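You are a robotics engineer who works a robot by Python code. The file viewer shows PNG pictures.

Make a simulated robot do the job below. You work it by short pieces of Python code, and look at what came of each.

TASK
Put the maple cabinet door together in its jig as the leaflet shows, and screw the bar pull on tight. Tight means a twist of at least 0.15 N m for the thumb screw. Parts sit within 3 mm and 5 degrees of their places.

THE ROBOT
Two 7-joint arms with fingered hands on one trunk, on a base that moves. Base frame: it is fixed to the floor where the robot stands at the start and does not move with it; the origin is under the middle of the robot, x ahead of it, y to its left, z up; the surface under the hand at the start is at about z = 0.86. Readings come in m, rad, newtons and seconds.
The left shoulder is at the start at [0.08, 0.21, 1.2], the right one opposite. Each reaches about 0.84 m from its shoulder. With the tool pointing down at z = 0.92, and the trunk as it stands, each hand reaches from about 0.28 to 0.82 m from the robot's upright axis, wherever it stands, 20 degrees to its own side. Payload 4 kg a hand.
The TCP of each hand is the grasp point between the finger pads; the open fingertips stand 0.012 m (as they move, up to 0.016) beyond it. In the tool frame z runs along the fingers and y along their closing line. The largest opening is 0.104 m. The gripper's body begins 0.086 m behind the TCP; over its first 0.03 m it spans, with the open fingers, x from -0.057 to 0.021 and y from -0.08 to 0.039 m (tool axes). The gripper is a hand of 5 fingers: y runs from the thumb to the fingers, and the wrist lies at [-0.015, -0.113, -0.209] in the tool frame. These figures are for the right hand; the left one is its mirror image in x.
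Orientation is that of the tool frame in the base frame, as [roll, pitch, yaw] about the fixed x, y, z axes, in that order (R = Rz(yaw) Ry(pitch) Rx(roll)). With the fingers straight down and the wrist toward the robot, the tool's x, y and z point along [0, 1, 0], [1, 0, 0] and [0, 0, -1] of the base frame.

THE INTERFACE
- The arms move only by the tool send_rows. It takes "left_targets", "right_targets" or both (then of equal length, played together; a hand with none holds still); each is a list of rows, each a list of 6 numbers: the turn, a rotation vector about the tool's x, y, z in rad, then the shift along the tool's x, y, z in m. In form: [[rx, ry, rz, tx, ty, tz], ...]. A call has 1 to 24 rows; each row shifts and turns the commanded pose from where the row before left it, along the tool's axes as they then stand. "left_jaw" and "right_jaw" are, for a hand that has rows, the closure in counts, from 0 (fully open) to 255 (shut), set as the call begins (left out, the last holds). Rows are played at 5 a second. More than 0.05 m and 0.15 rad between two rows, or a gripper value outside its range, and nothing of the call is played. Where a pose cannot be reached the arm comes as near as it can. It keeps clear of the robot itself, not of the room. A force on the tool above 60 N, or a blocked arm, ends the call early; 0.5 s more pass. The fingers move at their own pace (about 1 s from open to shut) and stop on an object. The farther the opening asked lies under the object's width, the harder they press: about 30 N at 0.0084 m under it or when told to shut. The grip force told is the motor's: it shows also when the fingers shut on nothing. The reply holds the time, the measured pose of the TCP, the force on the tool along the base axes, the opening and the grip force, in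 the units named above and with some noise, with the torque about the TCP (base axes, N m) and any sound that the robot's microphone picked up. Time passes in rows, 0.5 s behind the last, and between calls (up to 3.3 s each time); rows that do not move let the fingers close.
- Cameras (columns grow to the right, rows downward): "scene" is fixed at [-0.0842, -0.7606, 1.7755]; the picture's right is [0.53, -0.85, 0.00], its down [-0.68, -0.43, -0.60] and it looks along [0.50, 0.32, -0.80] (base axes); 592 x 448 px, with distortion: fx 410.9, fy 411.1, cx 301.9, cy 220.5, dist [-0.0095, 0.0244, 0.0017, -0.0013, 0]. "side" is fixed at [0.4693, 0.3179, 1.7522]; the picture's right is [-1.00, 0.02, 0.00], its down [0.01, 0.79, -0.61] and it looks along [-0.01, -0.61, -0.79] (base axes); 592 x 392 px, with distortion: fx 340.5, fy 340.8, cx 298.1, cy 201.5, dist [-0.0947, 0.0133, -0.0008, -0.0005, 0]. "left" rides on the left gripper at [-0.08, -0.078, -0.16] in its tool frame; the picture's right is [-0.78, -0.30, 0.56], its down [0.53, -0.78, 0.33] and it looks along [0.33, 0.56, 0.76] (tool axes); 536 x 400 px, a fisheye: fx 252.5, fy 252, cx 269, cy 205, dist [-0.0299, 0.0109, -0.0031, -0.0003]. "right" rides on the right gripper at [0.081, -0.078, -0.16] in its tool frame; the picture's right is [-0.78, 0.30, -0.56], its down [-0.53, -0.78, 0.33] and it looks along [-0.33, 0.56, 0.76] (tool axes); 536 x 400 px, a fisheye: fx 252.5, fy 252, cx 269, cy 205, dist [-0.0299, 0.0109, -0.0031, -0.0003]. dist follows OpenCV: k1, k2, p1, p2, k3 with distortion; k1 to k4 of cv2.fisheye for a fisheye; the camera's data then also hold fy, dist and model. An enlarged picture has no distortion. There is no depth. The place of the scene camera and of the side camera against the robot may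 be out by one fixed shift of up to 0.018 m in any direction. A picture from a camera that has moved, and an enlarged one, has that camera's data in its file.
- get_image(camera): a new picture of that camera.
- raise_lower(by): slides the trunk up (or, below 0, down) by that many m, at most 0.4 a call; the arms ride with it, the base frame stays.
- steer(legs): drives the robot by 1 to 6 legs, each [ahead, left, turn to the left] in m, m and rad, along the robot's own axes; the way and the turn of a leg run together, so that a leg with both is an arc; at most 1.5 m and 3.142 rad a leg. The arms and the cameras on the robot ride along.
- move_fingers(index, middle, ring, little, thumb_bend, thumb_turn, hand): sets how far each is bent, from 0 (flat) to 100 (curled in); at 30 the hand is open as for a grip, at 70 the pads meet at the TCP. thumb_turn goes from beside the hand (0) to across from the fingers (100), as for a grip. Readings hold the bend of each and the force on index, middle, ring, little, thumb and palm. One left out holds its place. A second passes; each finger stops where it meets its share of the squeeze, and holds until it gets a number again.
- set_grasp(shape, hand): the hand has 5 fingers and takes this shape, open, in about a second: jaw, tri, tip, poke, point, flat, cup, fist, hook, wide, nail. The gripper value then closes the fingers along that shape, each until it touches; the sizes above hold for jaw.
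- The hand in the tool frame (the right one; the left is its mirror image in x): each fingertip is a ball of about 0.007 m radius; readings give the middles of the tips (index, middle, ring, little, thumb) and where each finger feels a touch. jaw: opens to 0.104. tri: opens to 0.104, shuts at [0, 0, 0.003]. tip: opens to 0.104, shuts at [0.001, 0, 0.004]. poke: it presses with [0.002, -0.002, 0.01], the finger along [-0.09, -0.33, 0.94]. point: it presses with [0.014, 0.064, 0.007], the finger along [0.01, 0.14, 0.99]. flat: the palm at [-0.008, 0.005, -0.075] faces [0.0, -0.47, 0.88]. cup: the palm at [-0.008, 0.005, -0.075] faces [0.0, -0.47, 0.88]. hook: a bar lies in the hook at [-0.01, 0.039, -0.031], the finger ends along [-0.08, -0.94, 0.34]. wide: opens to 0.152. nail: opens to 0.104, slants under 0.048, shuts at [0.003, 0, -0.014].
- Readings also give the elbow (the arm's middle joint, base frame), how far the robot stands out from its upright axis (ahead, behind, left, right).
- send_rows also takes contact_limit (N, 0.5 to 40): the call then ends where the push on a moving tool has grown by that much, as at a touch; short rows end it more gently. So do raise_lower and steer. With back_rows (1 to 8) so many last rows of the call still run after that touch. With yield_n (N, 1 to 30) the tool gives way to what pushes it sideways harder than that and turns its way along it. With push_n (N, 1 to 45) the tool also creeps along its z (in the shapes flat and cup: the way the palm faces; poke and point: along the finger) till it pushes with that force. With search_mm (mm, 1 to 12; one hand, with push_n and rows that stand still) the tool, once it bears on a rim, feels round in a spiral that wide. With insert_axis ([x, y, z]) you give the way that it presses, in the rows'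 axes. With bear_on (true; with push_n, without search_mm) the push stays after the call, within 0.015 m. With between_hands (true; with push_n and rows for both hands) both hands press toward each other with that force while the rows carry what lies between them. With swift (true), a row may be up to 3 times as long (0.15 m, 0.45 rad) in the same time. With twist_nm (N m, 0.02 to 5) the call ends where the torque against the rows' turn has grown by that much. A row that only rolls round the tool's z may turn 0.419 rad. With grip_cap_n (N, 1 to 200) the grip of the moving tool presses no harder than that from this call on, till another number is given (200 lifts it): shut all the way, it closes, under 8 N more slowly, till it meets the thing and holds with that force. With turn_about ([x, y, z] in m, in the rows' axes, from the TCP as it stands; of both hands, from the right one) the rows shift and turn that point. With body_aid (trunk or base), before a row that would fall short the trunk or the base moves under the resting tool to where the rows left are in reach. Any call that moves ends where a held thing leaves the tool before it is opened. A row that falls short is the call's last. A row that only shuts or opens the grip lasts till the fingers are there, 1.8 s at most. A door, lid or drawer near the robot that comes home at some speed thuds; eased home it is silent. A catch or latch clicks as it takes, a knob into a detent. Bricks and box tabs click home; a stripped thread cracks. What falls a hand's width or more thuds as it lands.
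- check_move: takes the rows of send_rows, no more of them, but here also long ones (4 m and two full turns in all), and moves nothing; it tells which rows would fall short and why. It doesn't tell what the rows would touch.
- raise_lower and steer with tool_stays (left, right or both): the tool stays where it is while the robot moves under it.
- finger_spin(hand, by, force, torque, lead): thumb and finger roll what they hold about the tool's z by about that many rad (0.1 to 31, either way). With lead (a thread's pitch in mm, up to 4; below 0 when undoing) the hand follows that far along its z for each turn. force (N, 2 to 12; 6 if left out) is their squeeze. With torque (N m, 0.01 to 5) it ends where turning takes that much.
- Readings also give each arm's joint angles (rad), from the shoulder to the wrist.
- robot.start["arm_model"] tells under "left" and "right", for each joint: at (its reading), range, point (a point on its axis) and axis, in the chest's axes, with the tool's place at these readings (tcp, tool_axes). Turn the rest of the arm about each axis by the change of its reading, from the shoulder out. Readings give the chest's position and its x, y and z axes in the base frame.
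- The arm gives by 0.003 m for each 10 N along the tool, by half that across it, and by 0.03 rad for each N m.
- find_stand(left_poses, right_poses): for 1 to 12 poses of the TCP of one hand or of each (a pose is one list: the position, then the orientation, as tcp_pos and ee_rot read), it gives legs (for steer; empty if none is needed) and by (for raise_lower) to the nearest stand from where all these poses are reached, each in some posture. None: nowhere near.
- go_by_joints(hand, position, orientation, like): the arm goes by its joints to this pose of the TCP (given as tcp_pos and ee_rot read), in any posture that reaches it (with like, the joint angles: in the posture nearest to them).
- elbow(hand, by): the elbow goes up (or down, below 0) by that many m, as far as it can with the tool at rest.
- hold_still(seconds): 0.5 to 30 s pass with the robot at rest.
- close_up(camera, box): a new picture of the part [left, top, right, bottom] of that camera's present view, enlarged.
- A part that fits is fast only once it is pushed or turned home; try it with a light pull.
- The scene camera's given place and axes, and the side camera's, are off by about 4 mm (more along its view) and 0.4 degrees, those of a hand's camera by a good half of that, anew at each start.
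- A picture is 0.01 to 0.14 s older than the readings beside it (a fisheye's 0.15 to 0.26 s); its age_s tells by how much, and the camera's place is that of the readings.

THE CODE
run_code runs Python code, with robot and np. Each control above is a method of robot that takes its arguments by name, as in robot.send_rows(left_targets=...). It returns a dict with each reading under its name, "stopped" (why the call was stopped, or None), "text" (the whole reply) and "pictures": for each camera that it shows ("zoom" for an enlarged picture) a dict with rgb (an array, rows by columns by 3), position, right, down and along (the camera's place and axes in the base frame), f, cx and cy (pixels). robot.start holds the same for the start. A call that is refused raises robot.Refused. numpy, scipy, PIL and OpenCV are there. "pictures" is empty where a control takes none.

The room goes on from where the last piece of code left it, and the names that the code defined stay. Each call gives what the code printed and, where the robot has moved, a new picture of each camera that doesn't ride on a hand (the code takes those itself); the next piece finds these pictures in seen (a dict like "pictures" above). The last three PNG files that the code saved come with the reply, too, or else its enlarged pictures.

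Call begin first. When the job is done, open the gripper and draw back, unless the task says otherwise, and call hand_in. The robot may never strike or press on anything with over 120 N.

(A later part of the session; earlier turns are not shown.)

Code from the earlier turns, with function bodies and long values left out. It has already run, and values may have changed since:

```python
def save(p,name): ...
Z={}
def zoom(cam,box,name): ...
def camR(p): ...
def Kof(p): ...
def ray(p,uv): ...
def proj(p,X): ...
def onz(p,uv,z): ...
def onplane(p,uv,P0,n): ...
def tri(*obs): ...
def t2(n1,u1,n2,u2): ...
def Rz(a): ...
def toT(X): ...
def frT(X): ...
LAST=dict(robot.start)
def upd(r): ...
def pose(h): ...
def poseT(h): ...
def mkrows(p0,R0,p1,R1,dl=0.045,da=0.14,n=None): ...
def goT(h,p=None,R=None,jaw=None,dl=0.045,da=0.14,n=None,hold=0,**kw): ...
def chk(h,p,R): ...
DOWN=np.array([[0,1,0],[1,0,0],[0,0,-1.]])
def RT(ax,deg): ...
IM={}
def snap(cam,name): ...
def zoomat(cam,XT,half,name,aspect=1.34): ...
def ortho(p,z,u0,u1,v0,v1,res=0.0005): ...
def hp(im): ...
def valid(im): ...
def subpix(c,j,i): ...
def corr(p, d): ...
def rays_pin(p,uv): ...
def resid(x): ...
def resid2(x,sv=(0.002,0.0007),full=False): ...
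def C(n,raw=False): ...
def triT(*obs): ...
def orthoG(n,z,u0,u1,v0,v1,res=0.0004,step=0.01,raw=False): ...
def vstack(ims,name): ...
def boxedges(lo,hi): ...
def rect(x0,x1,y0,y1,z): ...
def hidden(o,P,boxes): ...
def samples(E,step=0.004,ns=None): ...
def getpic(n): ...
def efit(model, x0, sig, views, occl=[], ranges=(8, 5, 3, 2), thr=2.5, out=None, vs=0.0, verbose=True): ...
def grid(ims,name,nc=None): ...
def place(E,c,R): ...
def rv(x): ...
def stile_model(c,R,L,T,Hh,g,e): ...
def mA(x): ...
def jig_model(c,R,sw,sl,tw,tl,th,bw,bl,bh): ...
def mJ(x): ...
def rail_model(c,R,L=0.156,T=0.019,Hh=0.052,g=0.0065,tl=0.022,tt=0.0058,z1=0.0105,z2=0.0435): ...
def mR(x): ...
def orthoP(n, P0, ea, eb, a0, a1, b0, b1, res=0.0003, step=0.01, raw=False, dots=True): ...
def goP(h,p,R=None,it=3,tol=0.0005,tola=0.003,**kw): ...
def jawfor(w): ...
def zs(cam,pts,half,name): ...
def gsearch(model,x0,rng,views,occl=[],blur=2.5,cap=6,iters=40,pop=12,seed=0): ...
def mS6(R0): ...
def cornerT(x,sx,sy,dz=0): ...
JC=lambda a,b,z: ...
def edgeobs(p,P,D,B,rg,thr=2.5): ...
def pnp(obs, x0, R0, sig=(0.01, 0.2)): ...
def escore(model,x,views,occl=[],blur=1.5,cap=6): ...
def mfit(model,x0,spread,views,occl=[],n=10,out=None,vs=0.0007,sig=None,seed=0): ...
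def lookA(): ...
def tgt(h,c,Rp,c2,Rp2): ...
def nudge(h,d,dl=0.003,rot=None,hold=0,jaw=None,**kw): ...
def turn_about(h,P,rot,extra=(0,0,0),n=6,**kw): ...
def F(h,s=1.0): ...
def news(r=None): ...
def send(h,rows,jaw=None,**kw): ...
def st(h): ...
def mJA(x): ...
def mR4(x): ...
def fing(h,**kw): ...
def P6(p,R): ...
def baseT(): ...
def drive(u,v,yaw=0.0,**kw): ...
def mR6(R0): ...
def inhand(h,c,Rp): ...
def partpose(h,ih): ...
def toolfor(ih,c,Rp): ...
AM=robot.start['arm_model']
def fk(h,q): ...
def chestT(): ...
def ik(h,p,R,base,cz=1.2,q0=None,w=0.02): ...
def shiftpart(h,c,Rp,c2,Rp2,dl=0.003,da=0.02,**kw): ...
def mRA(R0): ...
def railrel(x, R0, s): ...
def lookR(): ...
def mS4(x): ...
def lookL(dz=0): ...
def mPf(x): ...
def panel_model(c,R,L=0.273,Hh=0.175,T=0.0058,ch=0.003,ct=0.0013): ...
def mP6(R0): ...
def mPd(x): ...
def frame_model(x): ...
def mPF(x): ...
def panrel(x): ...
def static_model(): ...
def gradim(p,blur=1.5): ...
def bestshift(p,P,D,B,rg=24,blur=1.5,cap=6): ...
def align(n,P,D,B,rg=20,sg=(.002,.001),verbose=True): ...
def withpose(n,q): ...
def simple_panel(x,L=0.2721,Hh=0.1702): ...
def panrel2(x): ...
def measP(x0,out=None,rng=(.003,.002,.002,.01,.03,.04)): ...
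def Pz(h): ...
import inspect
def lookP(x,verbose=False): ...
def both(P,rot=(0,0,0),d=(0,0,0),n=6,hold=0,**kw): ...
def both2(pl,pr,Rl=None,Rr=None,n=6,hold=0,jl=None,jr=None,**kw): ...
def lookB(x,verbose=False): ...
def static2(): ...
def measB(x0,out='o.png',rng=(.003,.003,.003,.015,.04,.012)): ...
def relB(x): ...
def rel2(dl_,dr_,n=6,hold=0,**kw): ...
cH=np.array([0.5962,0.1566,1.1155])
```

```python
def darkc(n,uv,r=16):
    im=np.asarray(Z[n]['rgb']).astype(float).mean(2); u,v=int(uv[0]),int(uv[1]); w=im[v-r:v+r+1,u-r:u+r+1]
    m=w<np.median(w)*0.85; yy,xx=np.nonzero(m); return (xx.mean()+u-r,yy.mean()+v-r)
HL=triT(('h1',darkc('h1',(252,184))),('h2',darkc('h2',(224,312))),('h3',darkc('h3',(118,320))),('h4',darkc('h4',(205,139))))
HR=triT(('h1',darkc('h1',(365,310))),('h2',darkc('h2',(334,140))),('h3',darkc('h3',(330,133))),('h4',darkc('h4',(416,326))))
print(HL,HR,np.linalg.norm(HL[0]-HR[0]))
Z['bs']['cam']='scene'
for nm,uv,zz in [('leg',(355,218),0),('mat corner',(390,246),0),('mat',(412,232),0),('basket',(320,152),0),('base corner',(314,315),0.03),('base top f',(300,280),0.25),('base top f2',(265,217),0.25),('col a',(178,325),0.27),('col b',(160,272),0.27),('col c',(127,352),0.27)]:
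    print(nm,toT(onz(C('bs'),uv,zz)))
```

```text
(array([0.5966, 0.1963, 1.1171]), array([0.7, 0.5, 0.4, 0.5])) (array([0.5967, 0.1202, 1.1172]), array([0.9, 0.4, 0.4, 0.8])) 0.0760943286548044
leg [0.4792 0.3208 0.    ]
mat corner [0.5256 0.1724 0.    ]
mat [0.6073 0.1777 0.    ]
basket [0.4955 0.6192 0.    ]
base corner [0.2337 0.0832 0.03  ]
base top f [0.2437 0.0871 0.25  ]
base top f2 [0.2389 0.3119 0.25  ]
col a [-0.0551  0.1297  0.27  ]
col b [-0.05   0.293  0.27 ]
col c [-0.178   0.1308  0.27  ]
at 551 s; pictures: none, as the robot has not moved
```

```python
HL0=np.array([0.6152,0.1963,1.1165]); HR0=np.array([0.6152,0.1202,1.1165])
def RS(phi):  # tool z=-u ; phi: wrist raised above the horizontal (deg)
    z=np.array([-1.,0,0]); y=np.array([0,np.cos(np.radians(phi)),-np.sin(np.radians(phi))]); return np.c_[np.cross(y,z),y,z]
OBS={'door':([0.55,-0.023,0.86],[0.615,0.336,1.1414]),'leaf':([0.80,-0.55,0.86],[0.95,-0.10,1.08]),'shelf':([0.78,-1.2,1.385],[1.04,0.27,1.6]),'brk':([0.85,0.14,1.22],[1.04,0.16,1.41]),'wall':([1.04,-2,0],[2,2,3]),'table':([0.43,-1.2,0.8],[1.0,0.41,0.875]),'wsh':([0.67,0.32,1.23],[1.04,1.2,1.9])}
def bdist(P,lo,hi): return np.linalg.norm(np.maximum(np.maximum(np.array(lo)-P,P-np.array(hi)),0),axis=1)
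def armpts(J):
    t=np.linspace(0,1,7)[:,None]
    P=np.r_[J[1]+(J[3]-J[1])*t,J[3]+(J[5]-J[3])*t]; r=np.r_[np.full(7,0.065),np.linspace(0.07,0.05,7)]
    return P,r
def clear(J):
    P,r=armpts(J); d={k:(bdist(P,*b)-r).min() for k,b in OBS.items()}; k=min(d,key=d.get); return d[k],k
rs=np.random.RandomState(0); lo_,hi_=np.array(AM['right']['range']).T
for base in [(0.25,0.0,0.0),(0.25,0.0,0.4),(0.25,-0.1,0.8),(0.25,0.0,0.8),(0.3,-0.1,0.4),(0.3,-0.1,0.8),(0.3,-0.2,1.1)]:
  for cz in(1.2,1.35):
    for phi in(0,30):
        out=[]
        for P in (HR0+[0.015,0,0],HL0+[0.055,0,0]):
            best=None
            for k in range(5):
                q,e,m,J=ik('right',P,RS(phi),base,cz,q0=lo_+(hi_-lo_)*(0.2+0.6*rs.rand(7)))
                sc=-e*10+min(m,0.3)
                if best is None or sc>best[0]: best=(sc,q,e,m,J)
            _,q,e,m,J=best; c=clear(J); out.append('e%.3f m%.2f q4 %.2f q6 %.2f clr %.3f %s'%(e,m,q[3],q[5],c[0],c[1]))
        print(base,cz,phi,'|',' | '.join(out))
```

```text
(0.25, 0.0, 0.0) 1.2 0 | e0.000 m0.09 q4 0.57 q6 1.80 clr 0.011 leaf | e0.231 m0.00 q4 0.03 q6 -1.94 clr -0.035 door
(0.25, 0.0, 0.0) 1.2 30 | e0.000 m0.08 q4 0.61 q6 -1.92 clr 0.033 leaf | e0.210 m0.00 q4 0.03 q6 1.95 clr -0.010 door
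(0.25, 0.0, 0.0) 1.35 0 | e0.072 m0.00 q4 0.05 q6 -2.01 clr 0.029 door | e0.503 m0.00 q4 0.03 q6 1.81 clr 0.023 door
(0.25, 0.0, 0.0) 1.35 30 | e0.001 m0.07 q4 0.26 q6 -1.94 clr 0.042 door | e0.388 m0.00 q4 0.03 q6 -1.81 clr 0.031 door
(0.25, 0.0, 0.4) 1.2 0 | e0.000 m0.26 q4 1.16 q6 -1.75 clr -0.009 leaf | e0.000 m0.20 q4 0.74 q6 -1.81 clr 0.023 leaf
(0.25, 0.0, 0.4) 1.2 30 | e0.000 m0.32 q4 1.20 q6 1.69 clr 0.005 leaf | e0.000 m0.25 q4 0.77 q6 1.75 clr 0.017 leaf
(0.25, 0.0, 0.4) 1.35 0 | e0.000 m0.37 q4 0.85 q6 1.64 clr 0.023 leaf | e0.001 m0.07 q4 0.23 q6 -1.94 clr -0.003 door
(0.25, 0.0, 0.4) 1.35 30 | e0.000 m0.29 q4 0.99 q6 -1.71 clr 0.042 leaf | e0.000 m0.20 q4 0.49 q6 -1.81 clr 0.028 brk
(0.25, -0.1, 0.8) 1.2 0 | e0.000 m0.20 q4 1.34 q6 1.65 clr -0.017 leaf | e0.000 m0.34 q4 0.95 q6 -1.67 clr -0.004 leaf
(0.25, -0.1, 0.8) 1.2 30 | e0.000 m0.38 q4 1.37 q6 -1.63 clr -0.024 leaf | e0.000 m0.33 q4 0.97 q6 -1.68 clr -0.019 leaf
(0.25, -0.1, 0.8) 1.35 0 | e0.000 m0.30 q4 1.04 q6 -1.71 clr -0.006 leaf | e0.000 m0.25 q4 0.57 q6 -1.76 clr 0.031 leaf
(0.25, -0.1, 0.8) 1.35 30 | e0.000 m0.40 q4 1.18 q6 -1.60 clr 0.029 leaf | e0.000 m0.34 q4 0.74 q6 -1.67 clr 0.028 brk
(0.25, 0.0, 0.8) 1.2 0 | e0.000 m0.30 q4 1.51 q6 1.49 clr 0.013 leaf | e0.000 m0.28 q4 1.21 q6 -1.73 clr 0.005 leaf
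(0.25, 0.0, 0.8) 1.2 30 | e0.000 m0.32 q4 1.54 q6 1.69 clr -0.007 leaf | e0.000 m0.34 q4 1.24 q6 1.67 clr -0.015 leaf
(0.25, 0.0, 0.8) 1.35 0 | e0.000 m0.23 q4 1.21 q6 -1.77 clr 0.002 leaf | e0.000 m0.22 q4 0.90 q6 -1.78 clr 0.029 leaf
(0.25, 0.0, 0.8) 1.35 30 | e0.000 m0.34 q4 1.35 q6 -1.67 clr 0.038 leaf | e0.000 m0.32 q4 1.04 q6 -1.69 clr 0.028 brk
(0.3, -0.1, 0.4) 1.2 0 | e0.000 m0.42 q4 1.15 q6 -1.58 clr -0.023 leaf | e0.000 m0.10 q4 0.63 q6 1.50 clr 0.010 leaf
(0.3, -0.1, 0.4) 1.2 30 | e0.000 m0.41 q4 1.17 q6 -1.59 clr -0.023 leaf | e0.000 m0.31 q4 0.66 q6 -1.70 clr -0.005 leaf
(0.3, -0.1, 0.4) 1.35 0 | e0.000 m0.35 q4 0.83 q6 -1.66 clr -0.008 leaf | e0.024 m0.00 q4 0.03 q6 1.77 clr 0.056 door
(0.3, -0.1, 0.4) 1.35 30 | e0.001 m0.34 q4 0.97 q6 -1.67 clr 0.025 leaf | e0.001 m0.29 q4 0.33 q6 -1.71 clr 0.028 brk
(0.3, -0.1, 0.8) 1.2 0 | e0.000 m0.47 q4 1.54 q6 -1.54 clr -0.027 leaf | e0.000 m0.44 q4 1.19 q6 -1.56 clr -0.025 leaf
(0.3, -0.1, 0.8) 1.2 30 | e0.000 m0.54 q4 1.57 q6 1.47 clr -0.045 leaf | e0.000 m0.51 q4 1.21 q6 1.50 clr -0.054 leaf
(0.3, -0.1, 0.8) 1.35 0 | e0.000 m0.45 q4 1.25 q6 1.28 clr 0.020 leaf | e0.000 m0.38 q4 0.87 q6 -1.63 clr -0.001 leaf
(0.3, -0.1, 0.8) 1.35 30 | e0.000 m0.49 q4 1.38 q6 -1.51 clr 0.014 leaf | e0.000 m0.45 q4 1.01 q6 -1.55 clr 0.017 leaf
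(0.3, -0.2, 1.1) 1.2 0 | e0.000 m0.34 q4 1.52 q6 1.13 clr 0.009 leaf | e0.000 m0.46 q4 1.14 q6 -1.55 clr -0.027 leaf
(0.3, -0.2, 1.1) 1.2 30 | e0.000 m0.44 q4 1.55 q6 -1.57 clr -0.054 leaf | e0.000 m0.47 q4 1.16 q6 -1.54 clr -0.059 leaf
(0.3, -0.2, 1.1) 1.35 0 | e0.000 m0.44 q4 1.23 q6 -1.57 clr -0.021 leaf | e0.000 m0.41 q4 0.82 q6 -1.59 clr -0.006 leaf
(0.3, -0.2, 1.1) 1.35 30 | e0.000 m0.46 q4 1.36 q6 -1.55 clr 0.003 leaf | e0.000 m0.33 q4 0.95 q6 -1.68 clr 0.012 leaf
at 551 s; pictures: none, as the robot has not moved
```

```python
rel2([-0.03,0.0,0.0],[-0.03,0.0,0.0],n=2)
drive(0.08,-0.55,0.0)
st('left'); st('right')
goT('left',[0.66,-0.50,1.0],DOWN,dl=0.03); st('left')
goT('right',[0.49,-0.70,1.0],DOWN,dl=0.03); st('right')
zoomat('left',np.array([0.69,-0.545,0.88]),75,'p1',1.34); zoomat('right',np.array([0.51,-0.615,0.9]),60,'s1',1.34)
```

```text
L [0.4454 0.3481 1.0922] y [1.    0.005 0.002] z [ 0.002  0.001 -1.   ] F [ 0.3 -0.3 -0.3] M [ 0.01 -0.02 -0.02] op 0.0432 g 0.1 [0.0, 0.0, 0.0, 0.0, 0.1, 0.0] 
R [ 0.447  -0.034   1.0888] y [1.    0.004 0.005] z [ 0.005 -0.005 -1.   ] F [-0.6 -0.1 -0.5] M [ 0.   -0.01  0.  ] op 0.0428 g 0.0 [0.0, 0.0, 0.0, 0.1, 0.1, 0.0] 
  >> stops so far: 1
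  >> stopped in leg 1: the robot was blocked (the scanner: something stands in an arm's way); the commanded pose is now the measured one
base [ 0.0741 -0.4656 -0.0051]
L [ 0.5162 -0.3334  1.0903] y [1.    0.007 0.002] z [ 0.002  0.002 -1.   ] F [-0.  -0.1  0.4] M [ 0.   -0.05 -0.03] op 0.0432 g 0.1 [0.0, 0.0, 0.0, 0.0, 0.0, 0.0] STOP
R [ 0.5194 -0.7142  1.0896] y [1.    0.004 0.003] z [ 0.003 -0.005 -1.   ] F [ 0.  -0.3 -0.9] M [-0.02 -0.03  0.  ] op 0.0428 g 0.1 [0.0, 0.0, 0.1, 0.0, 0.0, 0.0] STOP
  >> stops so far: 1
L [ 0.66   -0.503   1.0004] y [ 1.    -0.003 -0.002] z [-0.002  0.001 -1.   ] F [-0.1  0.6  0.6] M [-0.01  0.02 -0.02] op 0.0432 g 0.0 [0.0, 0.1, 0.0, 0.0, 0.0, 0.0] 
  >> stops so far: 1
R [ 0.4912 -0.7006  0.9996] y [1.    0.004 0.003] z [ 0.003 -0.005 -1.   ] F [-0.6  0.1 -0.5] M [ 0.    0.   -0.02] op 0.0428 g 0.1 [0.0, 0.0, 0.1, 0.0, 0.0, 0.0]
at 564 s; pictures: scene, side, p1.png, s1.png
```

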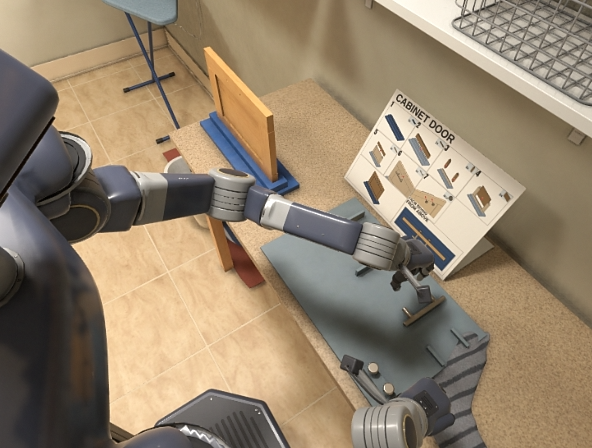

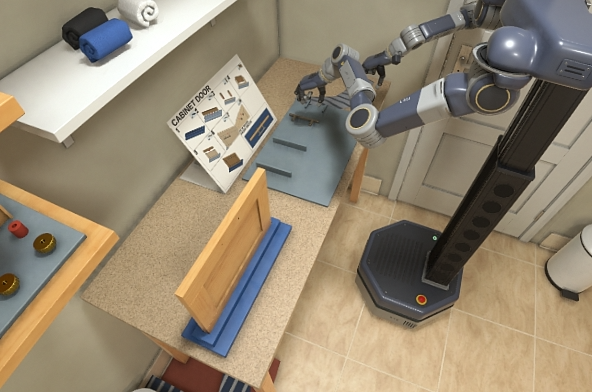

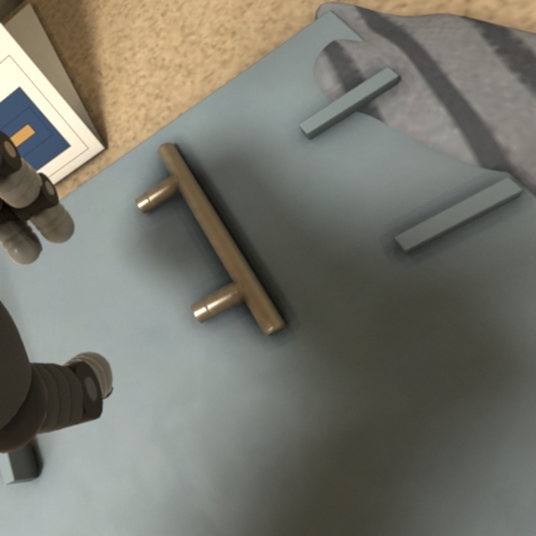

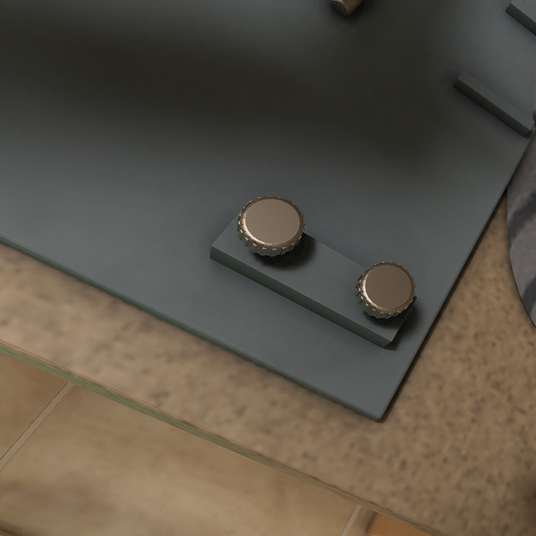

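```python
LAST.pop('stops so far',None)
print(LAST['stands out'],toT(LAST['right_elbow']))
zoomat('left',np.array([0.69,-0.548,0.88]),55,'p1',1.0); zoomat('scene',np.array([0.69,-0.548,0.88]),28,'p2',1.0); zoomat('side',np.array([0.69,-0.548,0.88]),18,'p3',1.0); zoomat('right',np.array([0.69,-0.548,0.88]),55,'p4',1.0)
grid(['p1','p2','p3','p4'],'o.png')
grid([orthoG(n,0.879,0.61,0.77,-0.585,-0.495,res=0.0002) for n in('p1','p2','p4')],'o2.png')
```

```text
[0.652, 0.27, 0.312, 0.557] [ 0.187  -0.948   1.2352]
at 564 s; pictures: p4.png, o.png, o2.png
```

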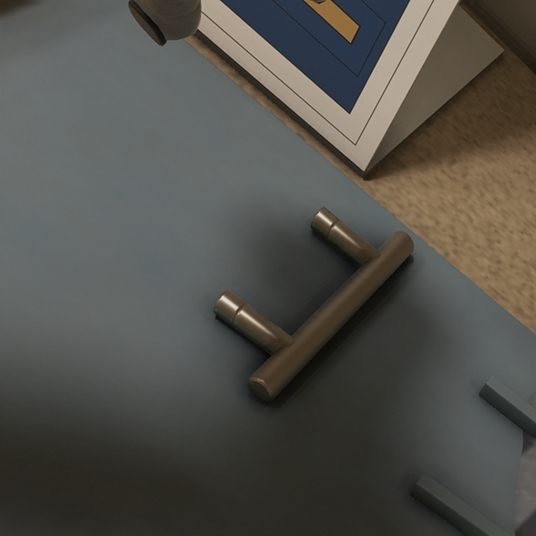

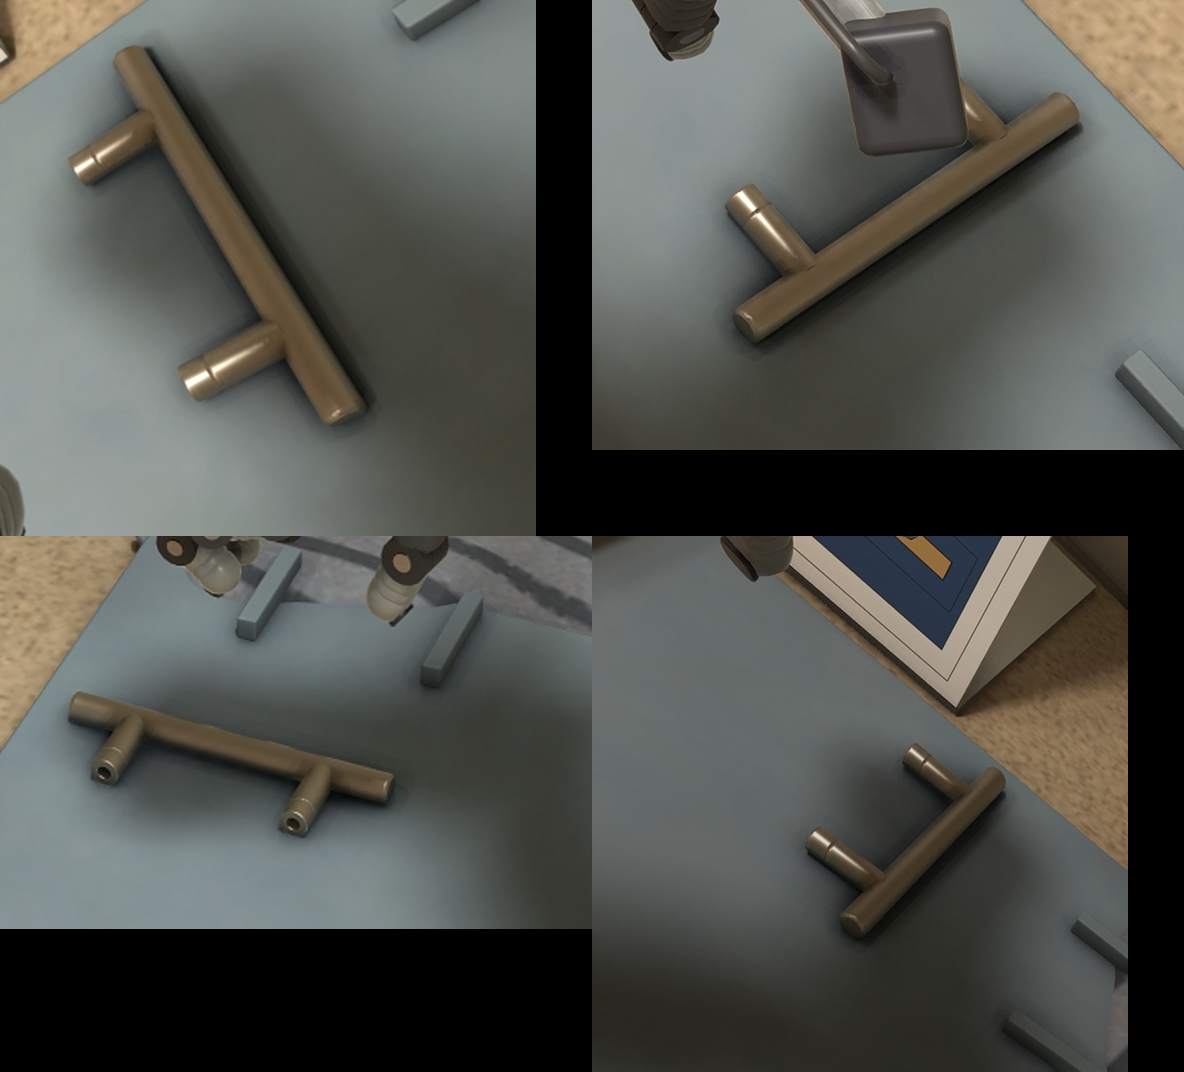

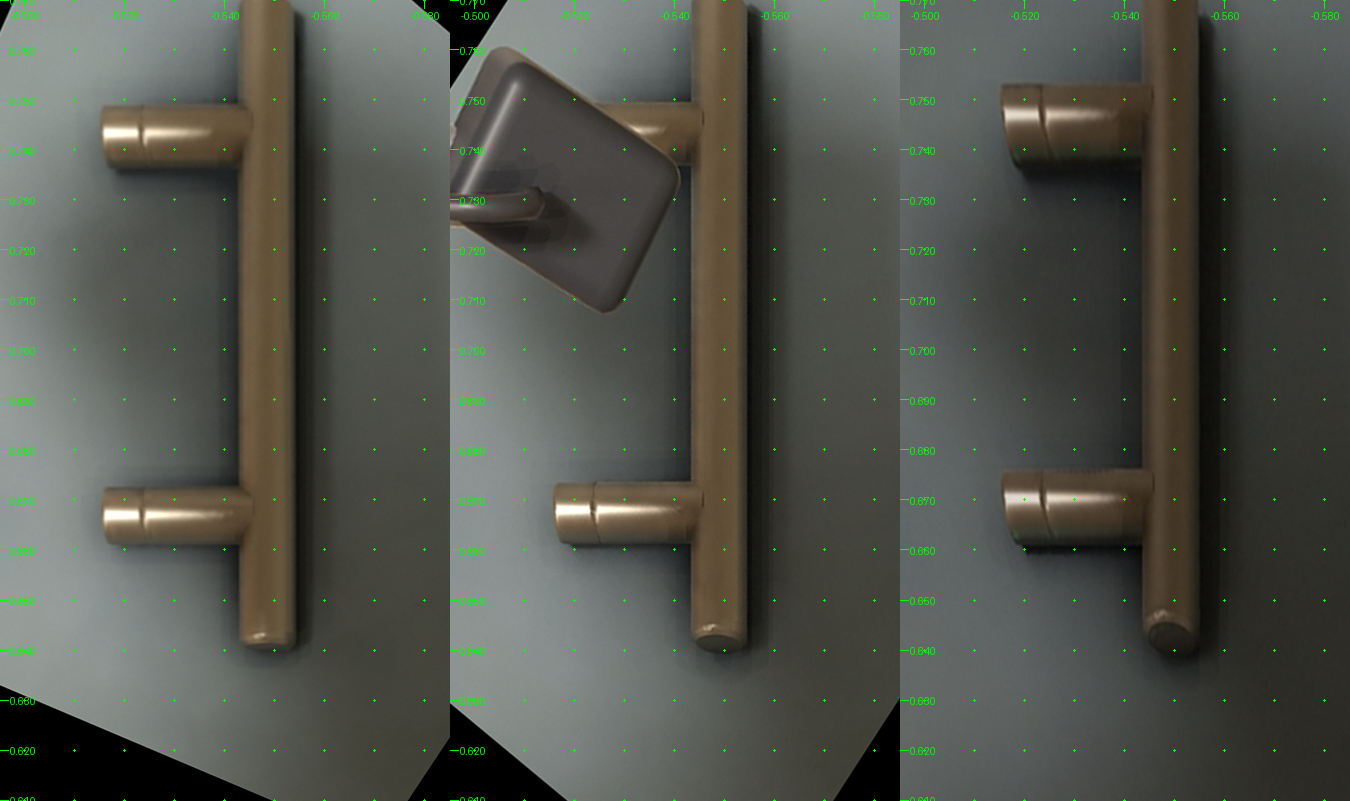

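```python
for h in('left','right'):
    r=upd(robot.set_grasp(shape='tip',hand=h)); print(h,LAST[h+'_fingertips'],LAST[h+'_bend'],LAST[h+'_opening'])
cS=np.array([0.51,-0.615,0.9])
zoomat('right',cS,42,'s1',1.0); zoomat('scene',cS,24,'s2',1.0); zoomat('side',cS,16,'s3',1.0); zoomat('left',cS,55,'s4',1.0)
grid(['s1','s2','s3','s4'],'o.png')
zoomat('side',poseT('left')[0]+[0,0,0.04],30,'l1',1.0); zoomat('scene',poseT('left')[0]+[0,0,0.04],45,'l2',1.0); grid(['l1','l2'],'o2.png')
```

```text
left [[0.0005, 0.0582, 0.002], [0.0084, -0.0031, -0.0424], [0.0251, -0.0069, -0.0557], [0.0369, -0.0082, -0.0619], [0.0001, -0.0593, 0.0022]] [31.0, 90.0, 95.0, 96.0, 34.0, 98.0] 0.0914
right [[0.0003, 0.0586, 0.002], [-0.0092, -0.0033, -0.0434], [-0.0251, -0.0064, -0.0564], [-0.0372, -0.0087, -0.0608], [0.0004, -0.0591, 0.0016]] [31.0, 90.0, 95.0, 96.0, 34.0, 98.0] 0.0911
at 568 s; pictures: scene, side, l1.png, l2.png, o2.png
```

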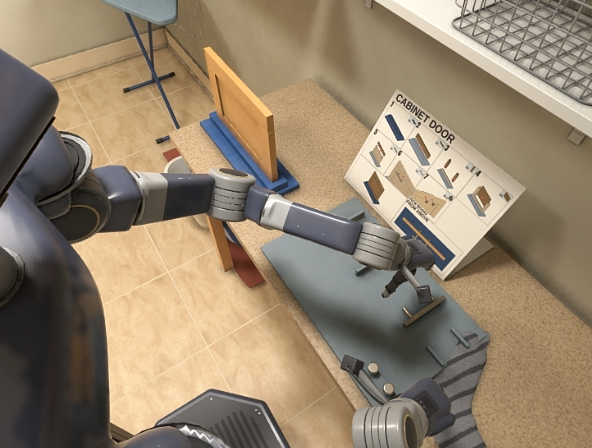

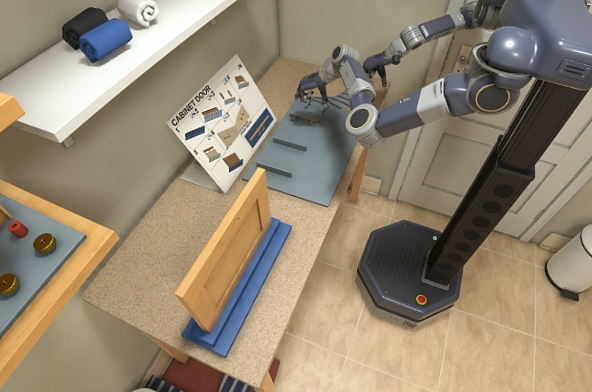

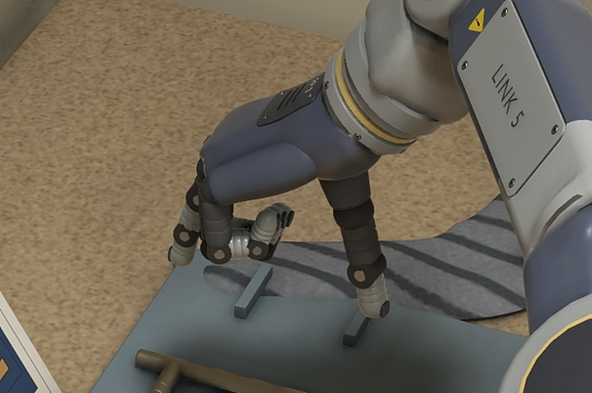

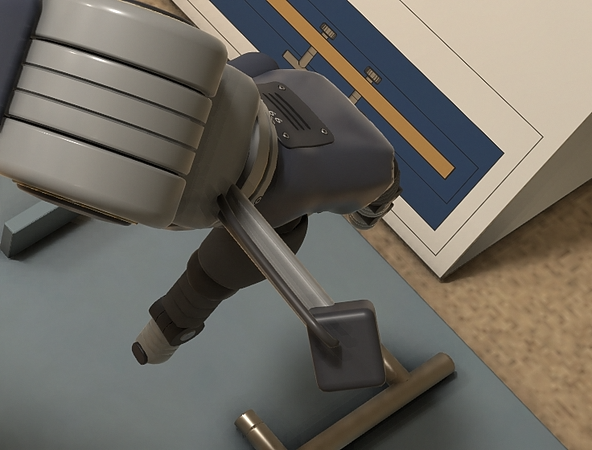

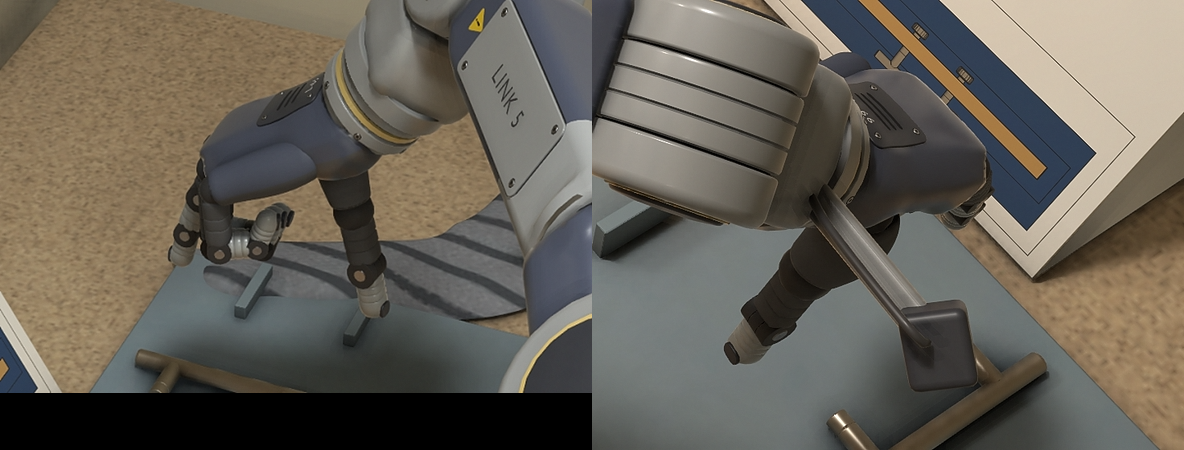

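View o.png

```text
The path o.png is not an absolute path, it should start with `/`. Maybe you meant /o.png?
```

```python
grid(['s1','s2','s3','s4'],'o.png')
import os; print(os.getcwd())
```

```text
/workdir/runs/start0
at 568 s; pictures: o.png
```

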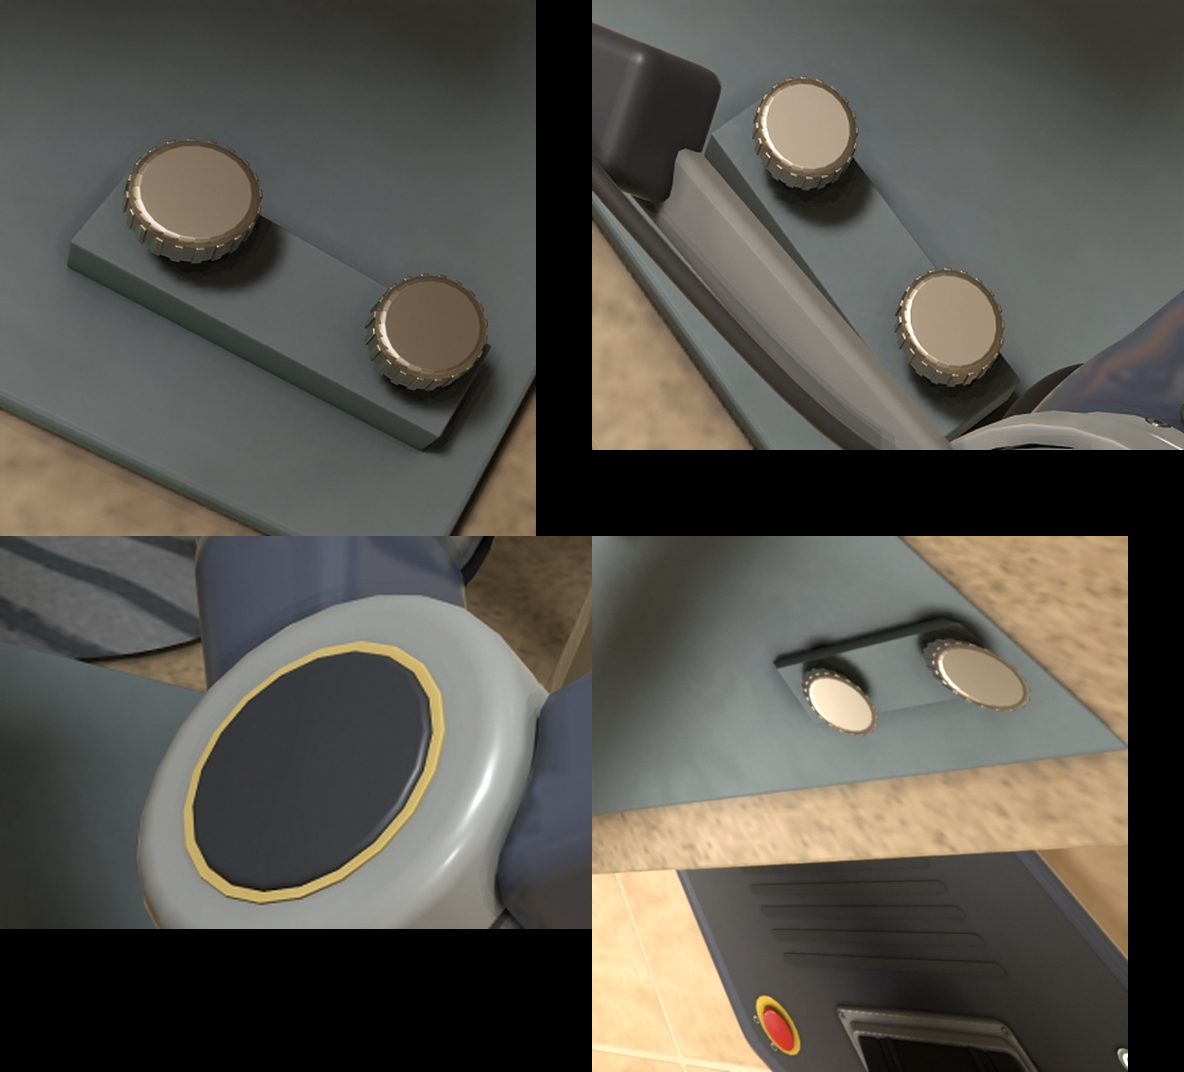

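```python
S1=triT(('s1',(195,190)),('s2',(214,124)),('s4',(248,169))); S2=triT(('s1',(431,323)),('s2',(359,315)),('s4',(390,141))); print(S1,S2)
grid([orthoG(n,S1[0][2],0.48,0.54,-0.665,-0.575,res=0.0002) for n in('s1','s2','s4')],'o2.png')
RLH=RT('z',-90)@RT('x',25)@DOWN; print(RLH.round(2))
pLH=np.array([0.5966-0.0324+0.017,0.158,1.117])
loL,hiL=np.array(AM['left']['range']).T
def bestik(h,P,R,base,cz,n=5,fn=None):
    lo,hi=np.array(AM[h]['range']).T; best=None
    for k in range(n):
        q,e,m,J=ik(h,P,R,base,cz,q0=(None if k==0 else lo+(hi-lo)*(0.2+0.6*rs.rand(7))))
        sc=-e*10+min(m,0.3)
        if best is None or sc>best[0]: best=(sc,q,e,m,J)
    return best[1:]
for base in [(0.25,0.0,0.5),(0.25,-0.05,0.6),(0.28,-0.05,0.4),(0.28,-0.1,0.6),(0.28,-0.12,0.8)]:
  for cz in(1.3,1.38):
    q,e,m,J=bestik('left',pLH,RLH,base,cz); s='L e%.3f m%.2f q%s el%s'%(e,m,q.round(1),J[3].round(2))
    for yaw in(-90,-45):
        q,e,m,J=bestik('right',S1[0],RT('z',yaw)@DOWN,base,cz); s+=' | S%d e%.3f m%.2f'%(yaw,e,m)
    print(base,cz,s)
```

```text
(array([ 0.5088, -0.5921,  0.9137]), array([1.2, 0.8, 0.6])) (array([ 0.509 , -0.6417,  0.9151]), array([1.3, 1.1, 0.2]))
[[ 0.91  0.    0.42]
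 [ 0.   -1.    0.  ]
 [ 0.42  0.   -0.91]]
(0.25, 0.0, 0.5) 1.3 L e0.000 m0.58 q[ 0.6  1.3 -1.3  2.   1.6 -1.2 -0.9] el[0.33 0.49 1.21] | S-90 e0.000 m0.88 | S-45 e0.000 m0.43
(0.25, 0.0, 0.5) 1.38 L e0.000 m0.61 q[ 0.7  1.  -1.5  2.   1.4 -1.1 -1.1] el[0.3  0.47 1.23] | S-90 e0.000 m0.90 | S-45 e0.000 m0.50
(0.25, -0.05, 0.6) 1.3 L e0.000 m0.72 q[ 0.6  1.3 -1.3  1.8  1.7 -1.2 -1.1] el[0.28 0.44 1.21] | S-90 e0.000 m0.81 | S-45 e0.000 m0.45
(0.25, -0.05, 0.6) 1.38 L e0.000 m0.74 q[ 0.6  1.1 -1.4  1.8  1.5 -1.2 -1.3] el[0.26 0.42 1.23] | S-90 e0.000 m0.95 | S-45 e0.000 m0.58
(0.28, -0.05, 0.4) 1.3 L e0.000 m0.44 q[ 1.   1.3 -1.3  2.1  1.7 -1.2 -1.1] el[0.3  0.46 1.2 ] | S-90 e0.000 m0.71 | S-45 e0.000 m0.58
(0.28, -0.05, 0.4) 1.38 L e0.000 m0.47 q[ 1.1  1.1 -1.6  2.1  1.5 -1.1 -1.2] el[0.27 0.44 1.24] | S-90 e0.000 m0.91 | S-45 e0.000 m0.68
(0.28, -0.1, 0.6) 1.3 L e0.000 m0.69 q[ 0.8  1.4 -1.4  1.9 -1.2  1.2  1.8] el[0.25 0.41 1.25] | S-90 e0.000 m0.64 | S-45 e0.000 m0.60
(0.28, -0.1, 0.6) 1.38 L e0.000 m0.71 q[ 0.8  1.1 -1.5  1.9  1.6 -1.2 -1.4] el[0.24 0.38 1.24] | S-90 e0.000 m0.84 | S-45 e0.000 m0.72
(0.28, -0.12, 0.8) 1.3 L e0.000 m0.74 q[ 0.5  1.4 -1.4  1.7 -1.2  1.2  1.7] el[0.23 0.38 1.25] | S-90 e0.000 m0.69 | S-45 e0.000 m0.55
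(0.28, -0.12, 0.8) 1.38 L e0.000 m0.88 q[ 0.6  1.3 -1.5  1.6 -1.3  1.1  1.6] el[0.22 0.37 1.29] | S-90 e0.000 m0.89 | S-45 e0.000 m0.64
at 568 s; pictures: o2.png
```

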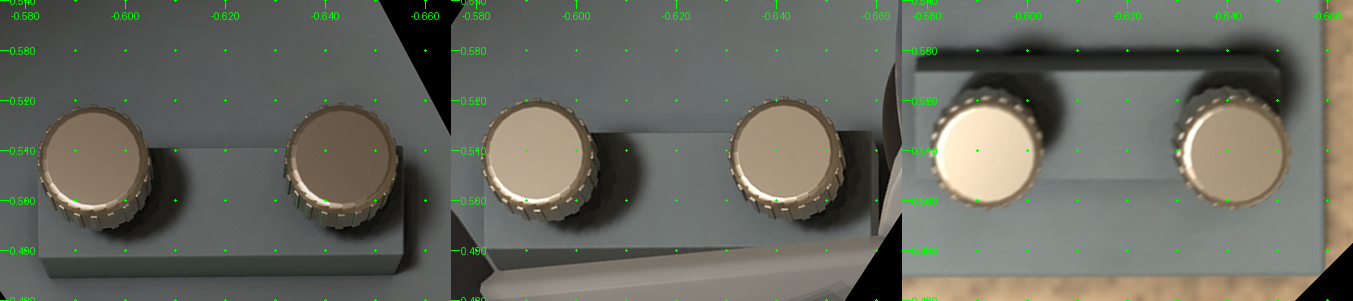

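```python
zoom('side',[320,0,592,330],'rm'); Z['rm']['cam']='side'
p=robot.get_image(camera='side')['pictures']['side']; p['cam']='side'; IM['sd']=p
for nm,uv in [('wall a',(378,196)),('door bottom',(400,203)),('door bottom2',(520,238)),('wall b',(548,255)),('bin',(570,298)),('bin l',(549,275)),('leg',(356,201))]:
    print(nm,toT(onz(C('sd',True),uv,0)))
```

```text
wall a [ 0.3512 -1.0212  0.    ]
door bottom [ 0.2017 -1.0213  0.    ]
door bottom2 [-0.574  -1.0501  0.    ]
wall b [-0.7499 -0.9894  0.    ]
bin [-0.8735 -0.7385 -0.    ]
bin l [-0.7527 -0.8465  0.    ]
leg [ 0.4742 -0.9233  0.    ]
at 570 s; pictures: rm.png
```

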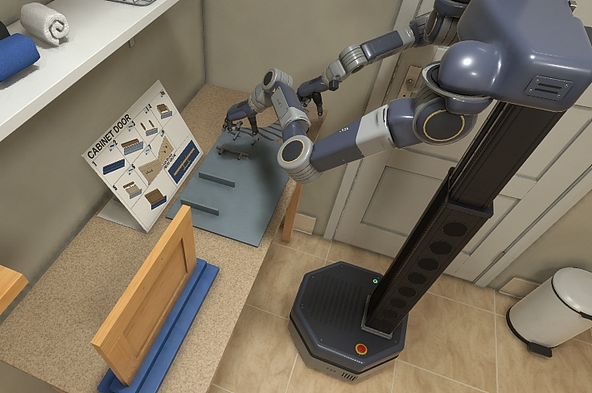

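```python
goT('left',[0.55,-0.33,1.09],DOWN,dl=0.03); 
drive(0.074,-0.37,0.0); drive(0.15,-0.37,-0.6)
st('left'); st('right'); print(toT(LAST['right_elbow']),toT(LAST['left_elbow']))
RPk=RT('x',25)@DOWN
pPk=np.array([0.7048,-0.5487+0.0165,0.8795])-RPk@[0,0,0.002]
print(chk('left',pPk,RPk)['text'])
```

```text
>> stops so far: 1
  >> stops so far: 1
base [ 0.0758 -0.3702 -0.0081]
  >> stops so far: 1
base [ 0.1481 -0.3729 -0.5931]
L [ 0.6217 -0.5238  1.0903] y [ 0.828 -0.561 -0.001] z [-0.001 -0.    -1.   ] F [-0.2  0.2 -0.4] M [-0.02  0.   -0.01] op 0.0914 g 0.0 [0.1, 0.1, 0.0, 0.0, 0.0, 0.0] 
R [ 0.3654 -0.798   1.001 ] y [ 0.83  -0.558 -0.   ] z [ 0.002  0.004 -1.   ] F [ 0.6 -0.7 -0.6] M [-0.02  0.02  0.02] op 0.0913 g 0.1 [0.1, 0.1, 0.0, 0.1, 0.0, 0.0] 
[-0.0283 -0.8368  1.2366] [ 0.5436 -0.1822  1.1545]
every row is in reach
left fingertips at the last pose, as now bent (base frame): [[0.475, -0.799, 0.88], [0.412, -0.785, 0.928], [0.414, -0.774, 0.943], [0.416, -0.766, 0.954], [0.366, -0.751, 0.881]]
at 578 s; pictures: scene, side
```

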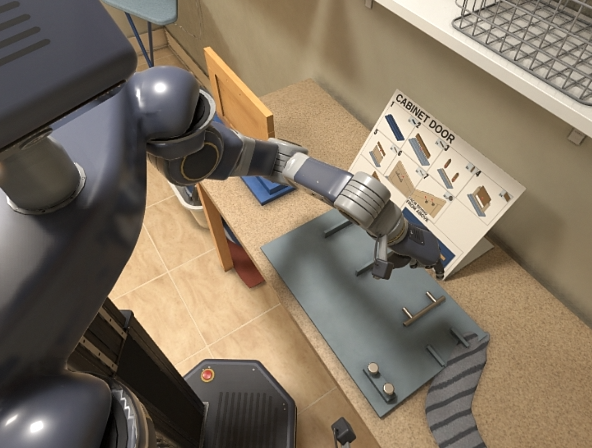

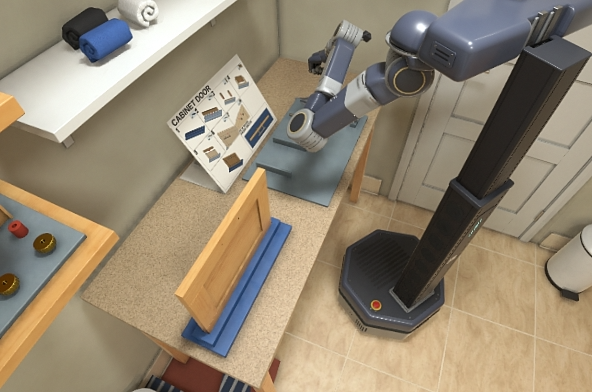

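```python
goT('left',pPk+[0,0,0.12],RPk,dl=0.025,da=0.08,jaw=0); print(toT(LAST['left_elbow']))
goT('left',pPk+[0,0,0.035],RPk,dl=0.012,contact_limit=4); st('left'); print(toT(LAST['left_elbow']),LAST['left_fingertips'])
cP=np.array([0.705,-0.535,0.879])
zoomat('left',cP,90,'p1',1.0); zoomat('scene',cP,32,'p2',1.0); zoomat('side',cP,22,'p3',1.0)
grid(['p1','p2','p3'],'o.png')
grid([orthoG(n,0.879,0.63,0.78,-0.585,-0.495,res=0.00025) for n in('p1','p2')],'o2.png')
```

```text
>> stops so far: 1
[ 0.569  -0.3081  1.1821]
  >> stops so far: 1
L [ 0.7056 -0.534   0.9159] y [ 1.    -0.003  0.001] z [ 0.002  0.424 -0.906] F [-0.4  0.5 -0.4] M [ 0.   -0.03  0.  ] op 0.0914 g 0.1 [0.0, 0.1, 0.0, 0.0, 0.0, 0.1] 
[ 0.5468 -0.3142  1.1612] [[-0.0008, 0.0592, 0.0025], [0.0091, -0.0038, -0.0469], [0.0251, -0.0069, -0.0557], [0.0369, -0.0082, -0.0619], [-0.0005, -0.0604, 0.0016]]
at 587 s; pictures: scene, side, p3.png, o.png, o2.png
```

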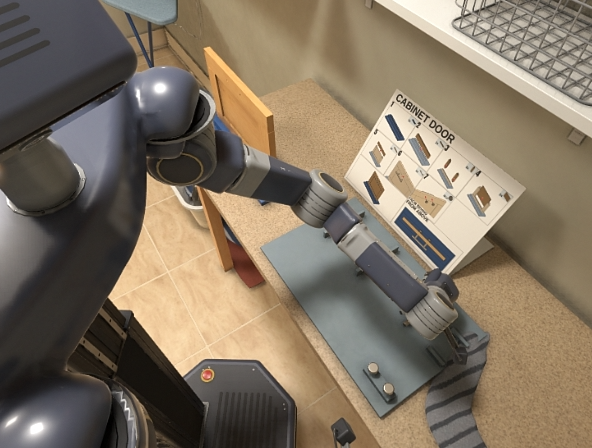

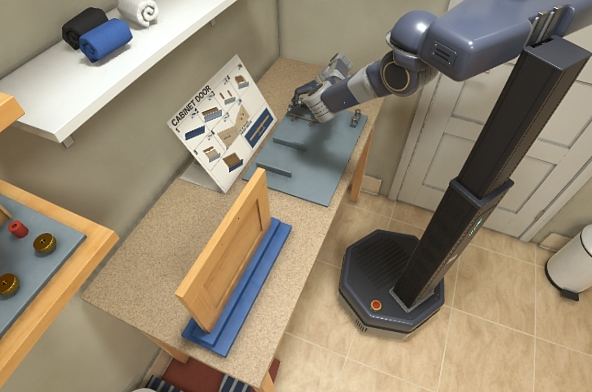

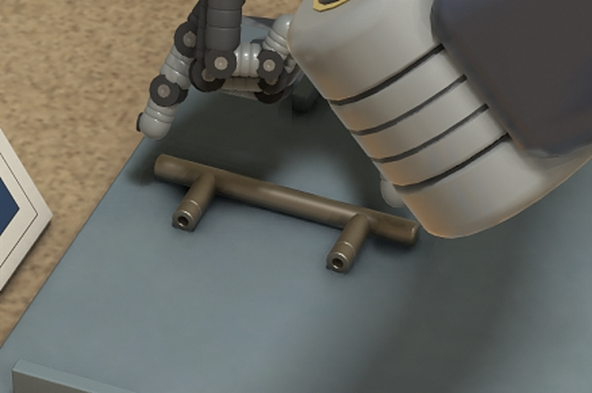

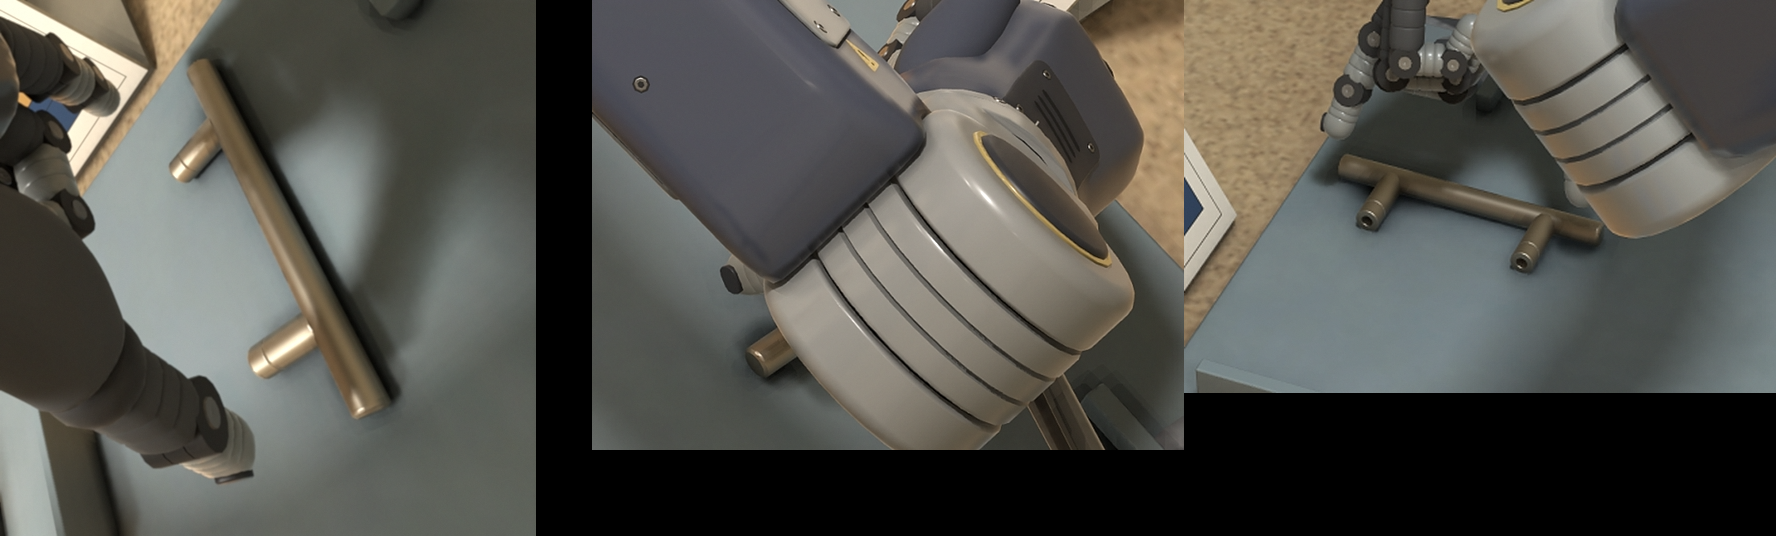

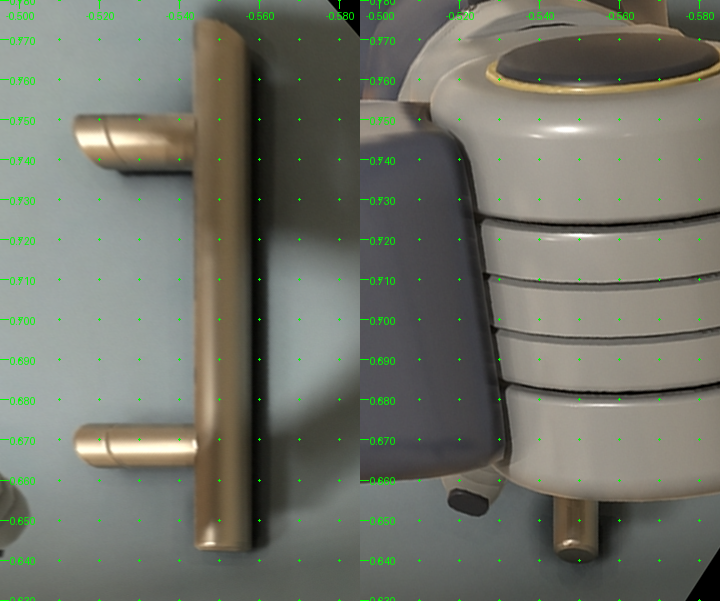

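```python
LAST.pop('stops so far',None)
send('left',[[0.]*6]*3,15); print(LAST['left_opening'],LAST['left_fingertips'])
goT('left',[0.7068,-0.534,0.895],RPk,dl=0.006,contact_limit=3); st('left')
nudge('left',[0,0,-0.018],dl=0.0015,contact_limit=2); st('left'); print(LAST['left_fingertips'],LAST.get('left_touch'))
zoomat('left',cP,95,'p1',1.0); zoomat('side',cP,22,'p3',1.0); grid(['p1','p3'],'o.png')
```

```text
  >> stops so far: 1
0.0923 [[-0.0007, 0.0553, 0.0034], [0.0091, -0.0038, -0.0469], [0.0251, -0.0069, -0.0557], [0.0369, -0.0082, -0.0619], [0.0, -0.0569, 0.0015]]
  >> stops so far: 1
L [ 0.7079 -0.5318  0.8937] y [ 1.    -0.002  0.001] z [ 0.001  0.424 -0.906] F [ 0.9 -0.  -1. ] M [-0.03  0.02  0.03] op 0.0923 g 0.1 [0.1, 0.1, 0.0, 0.0, 0.0, 0.0] 
  >> stops so far: 1
  >> stopped in row 13 (left hand): the force on the tool changed by as much as was asked; the commanded pose now lies on the row's line, as far along as the tool got
L [ 0.7059 -0.5338  0.8793] y [ 1.    -0.003  0.001] z [ 0.002  0.424 -0.906] F [-0.   1.   0.7] M [ 0.03 -0.01  0.01] op 0.0912 g 0.0 [0.8, 0.1, 0.0, 0.0, 0.8, 0.1] STOP
[[-0.0007, 0.0553, 0.0034], [0.0091, -0.0038, -0.0469], [0.0251, -0.0069, -0.0557], [0.0369, -0.0082, -0.0619], [0.0, -0.0569, 0.0015]] [[-0.0037, 0.0561, 0.0086], None, None, None, [-0.0034, -0.0572, 0.0092]]
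at 595 s; pictures: scene, side, p1.png, p3.png, o.png
```

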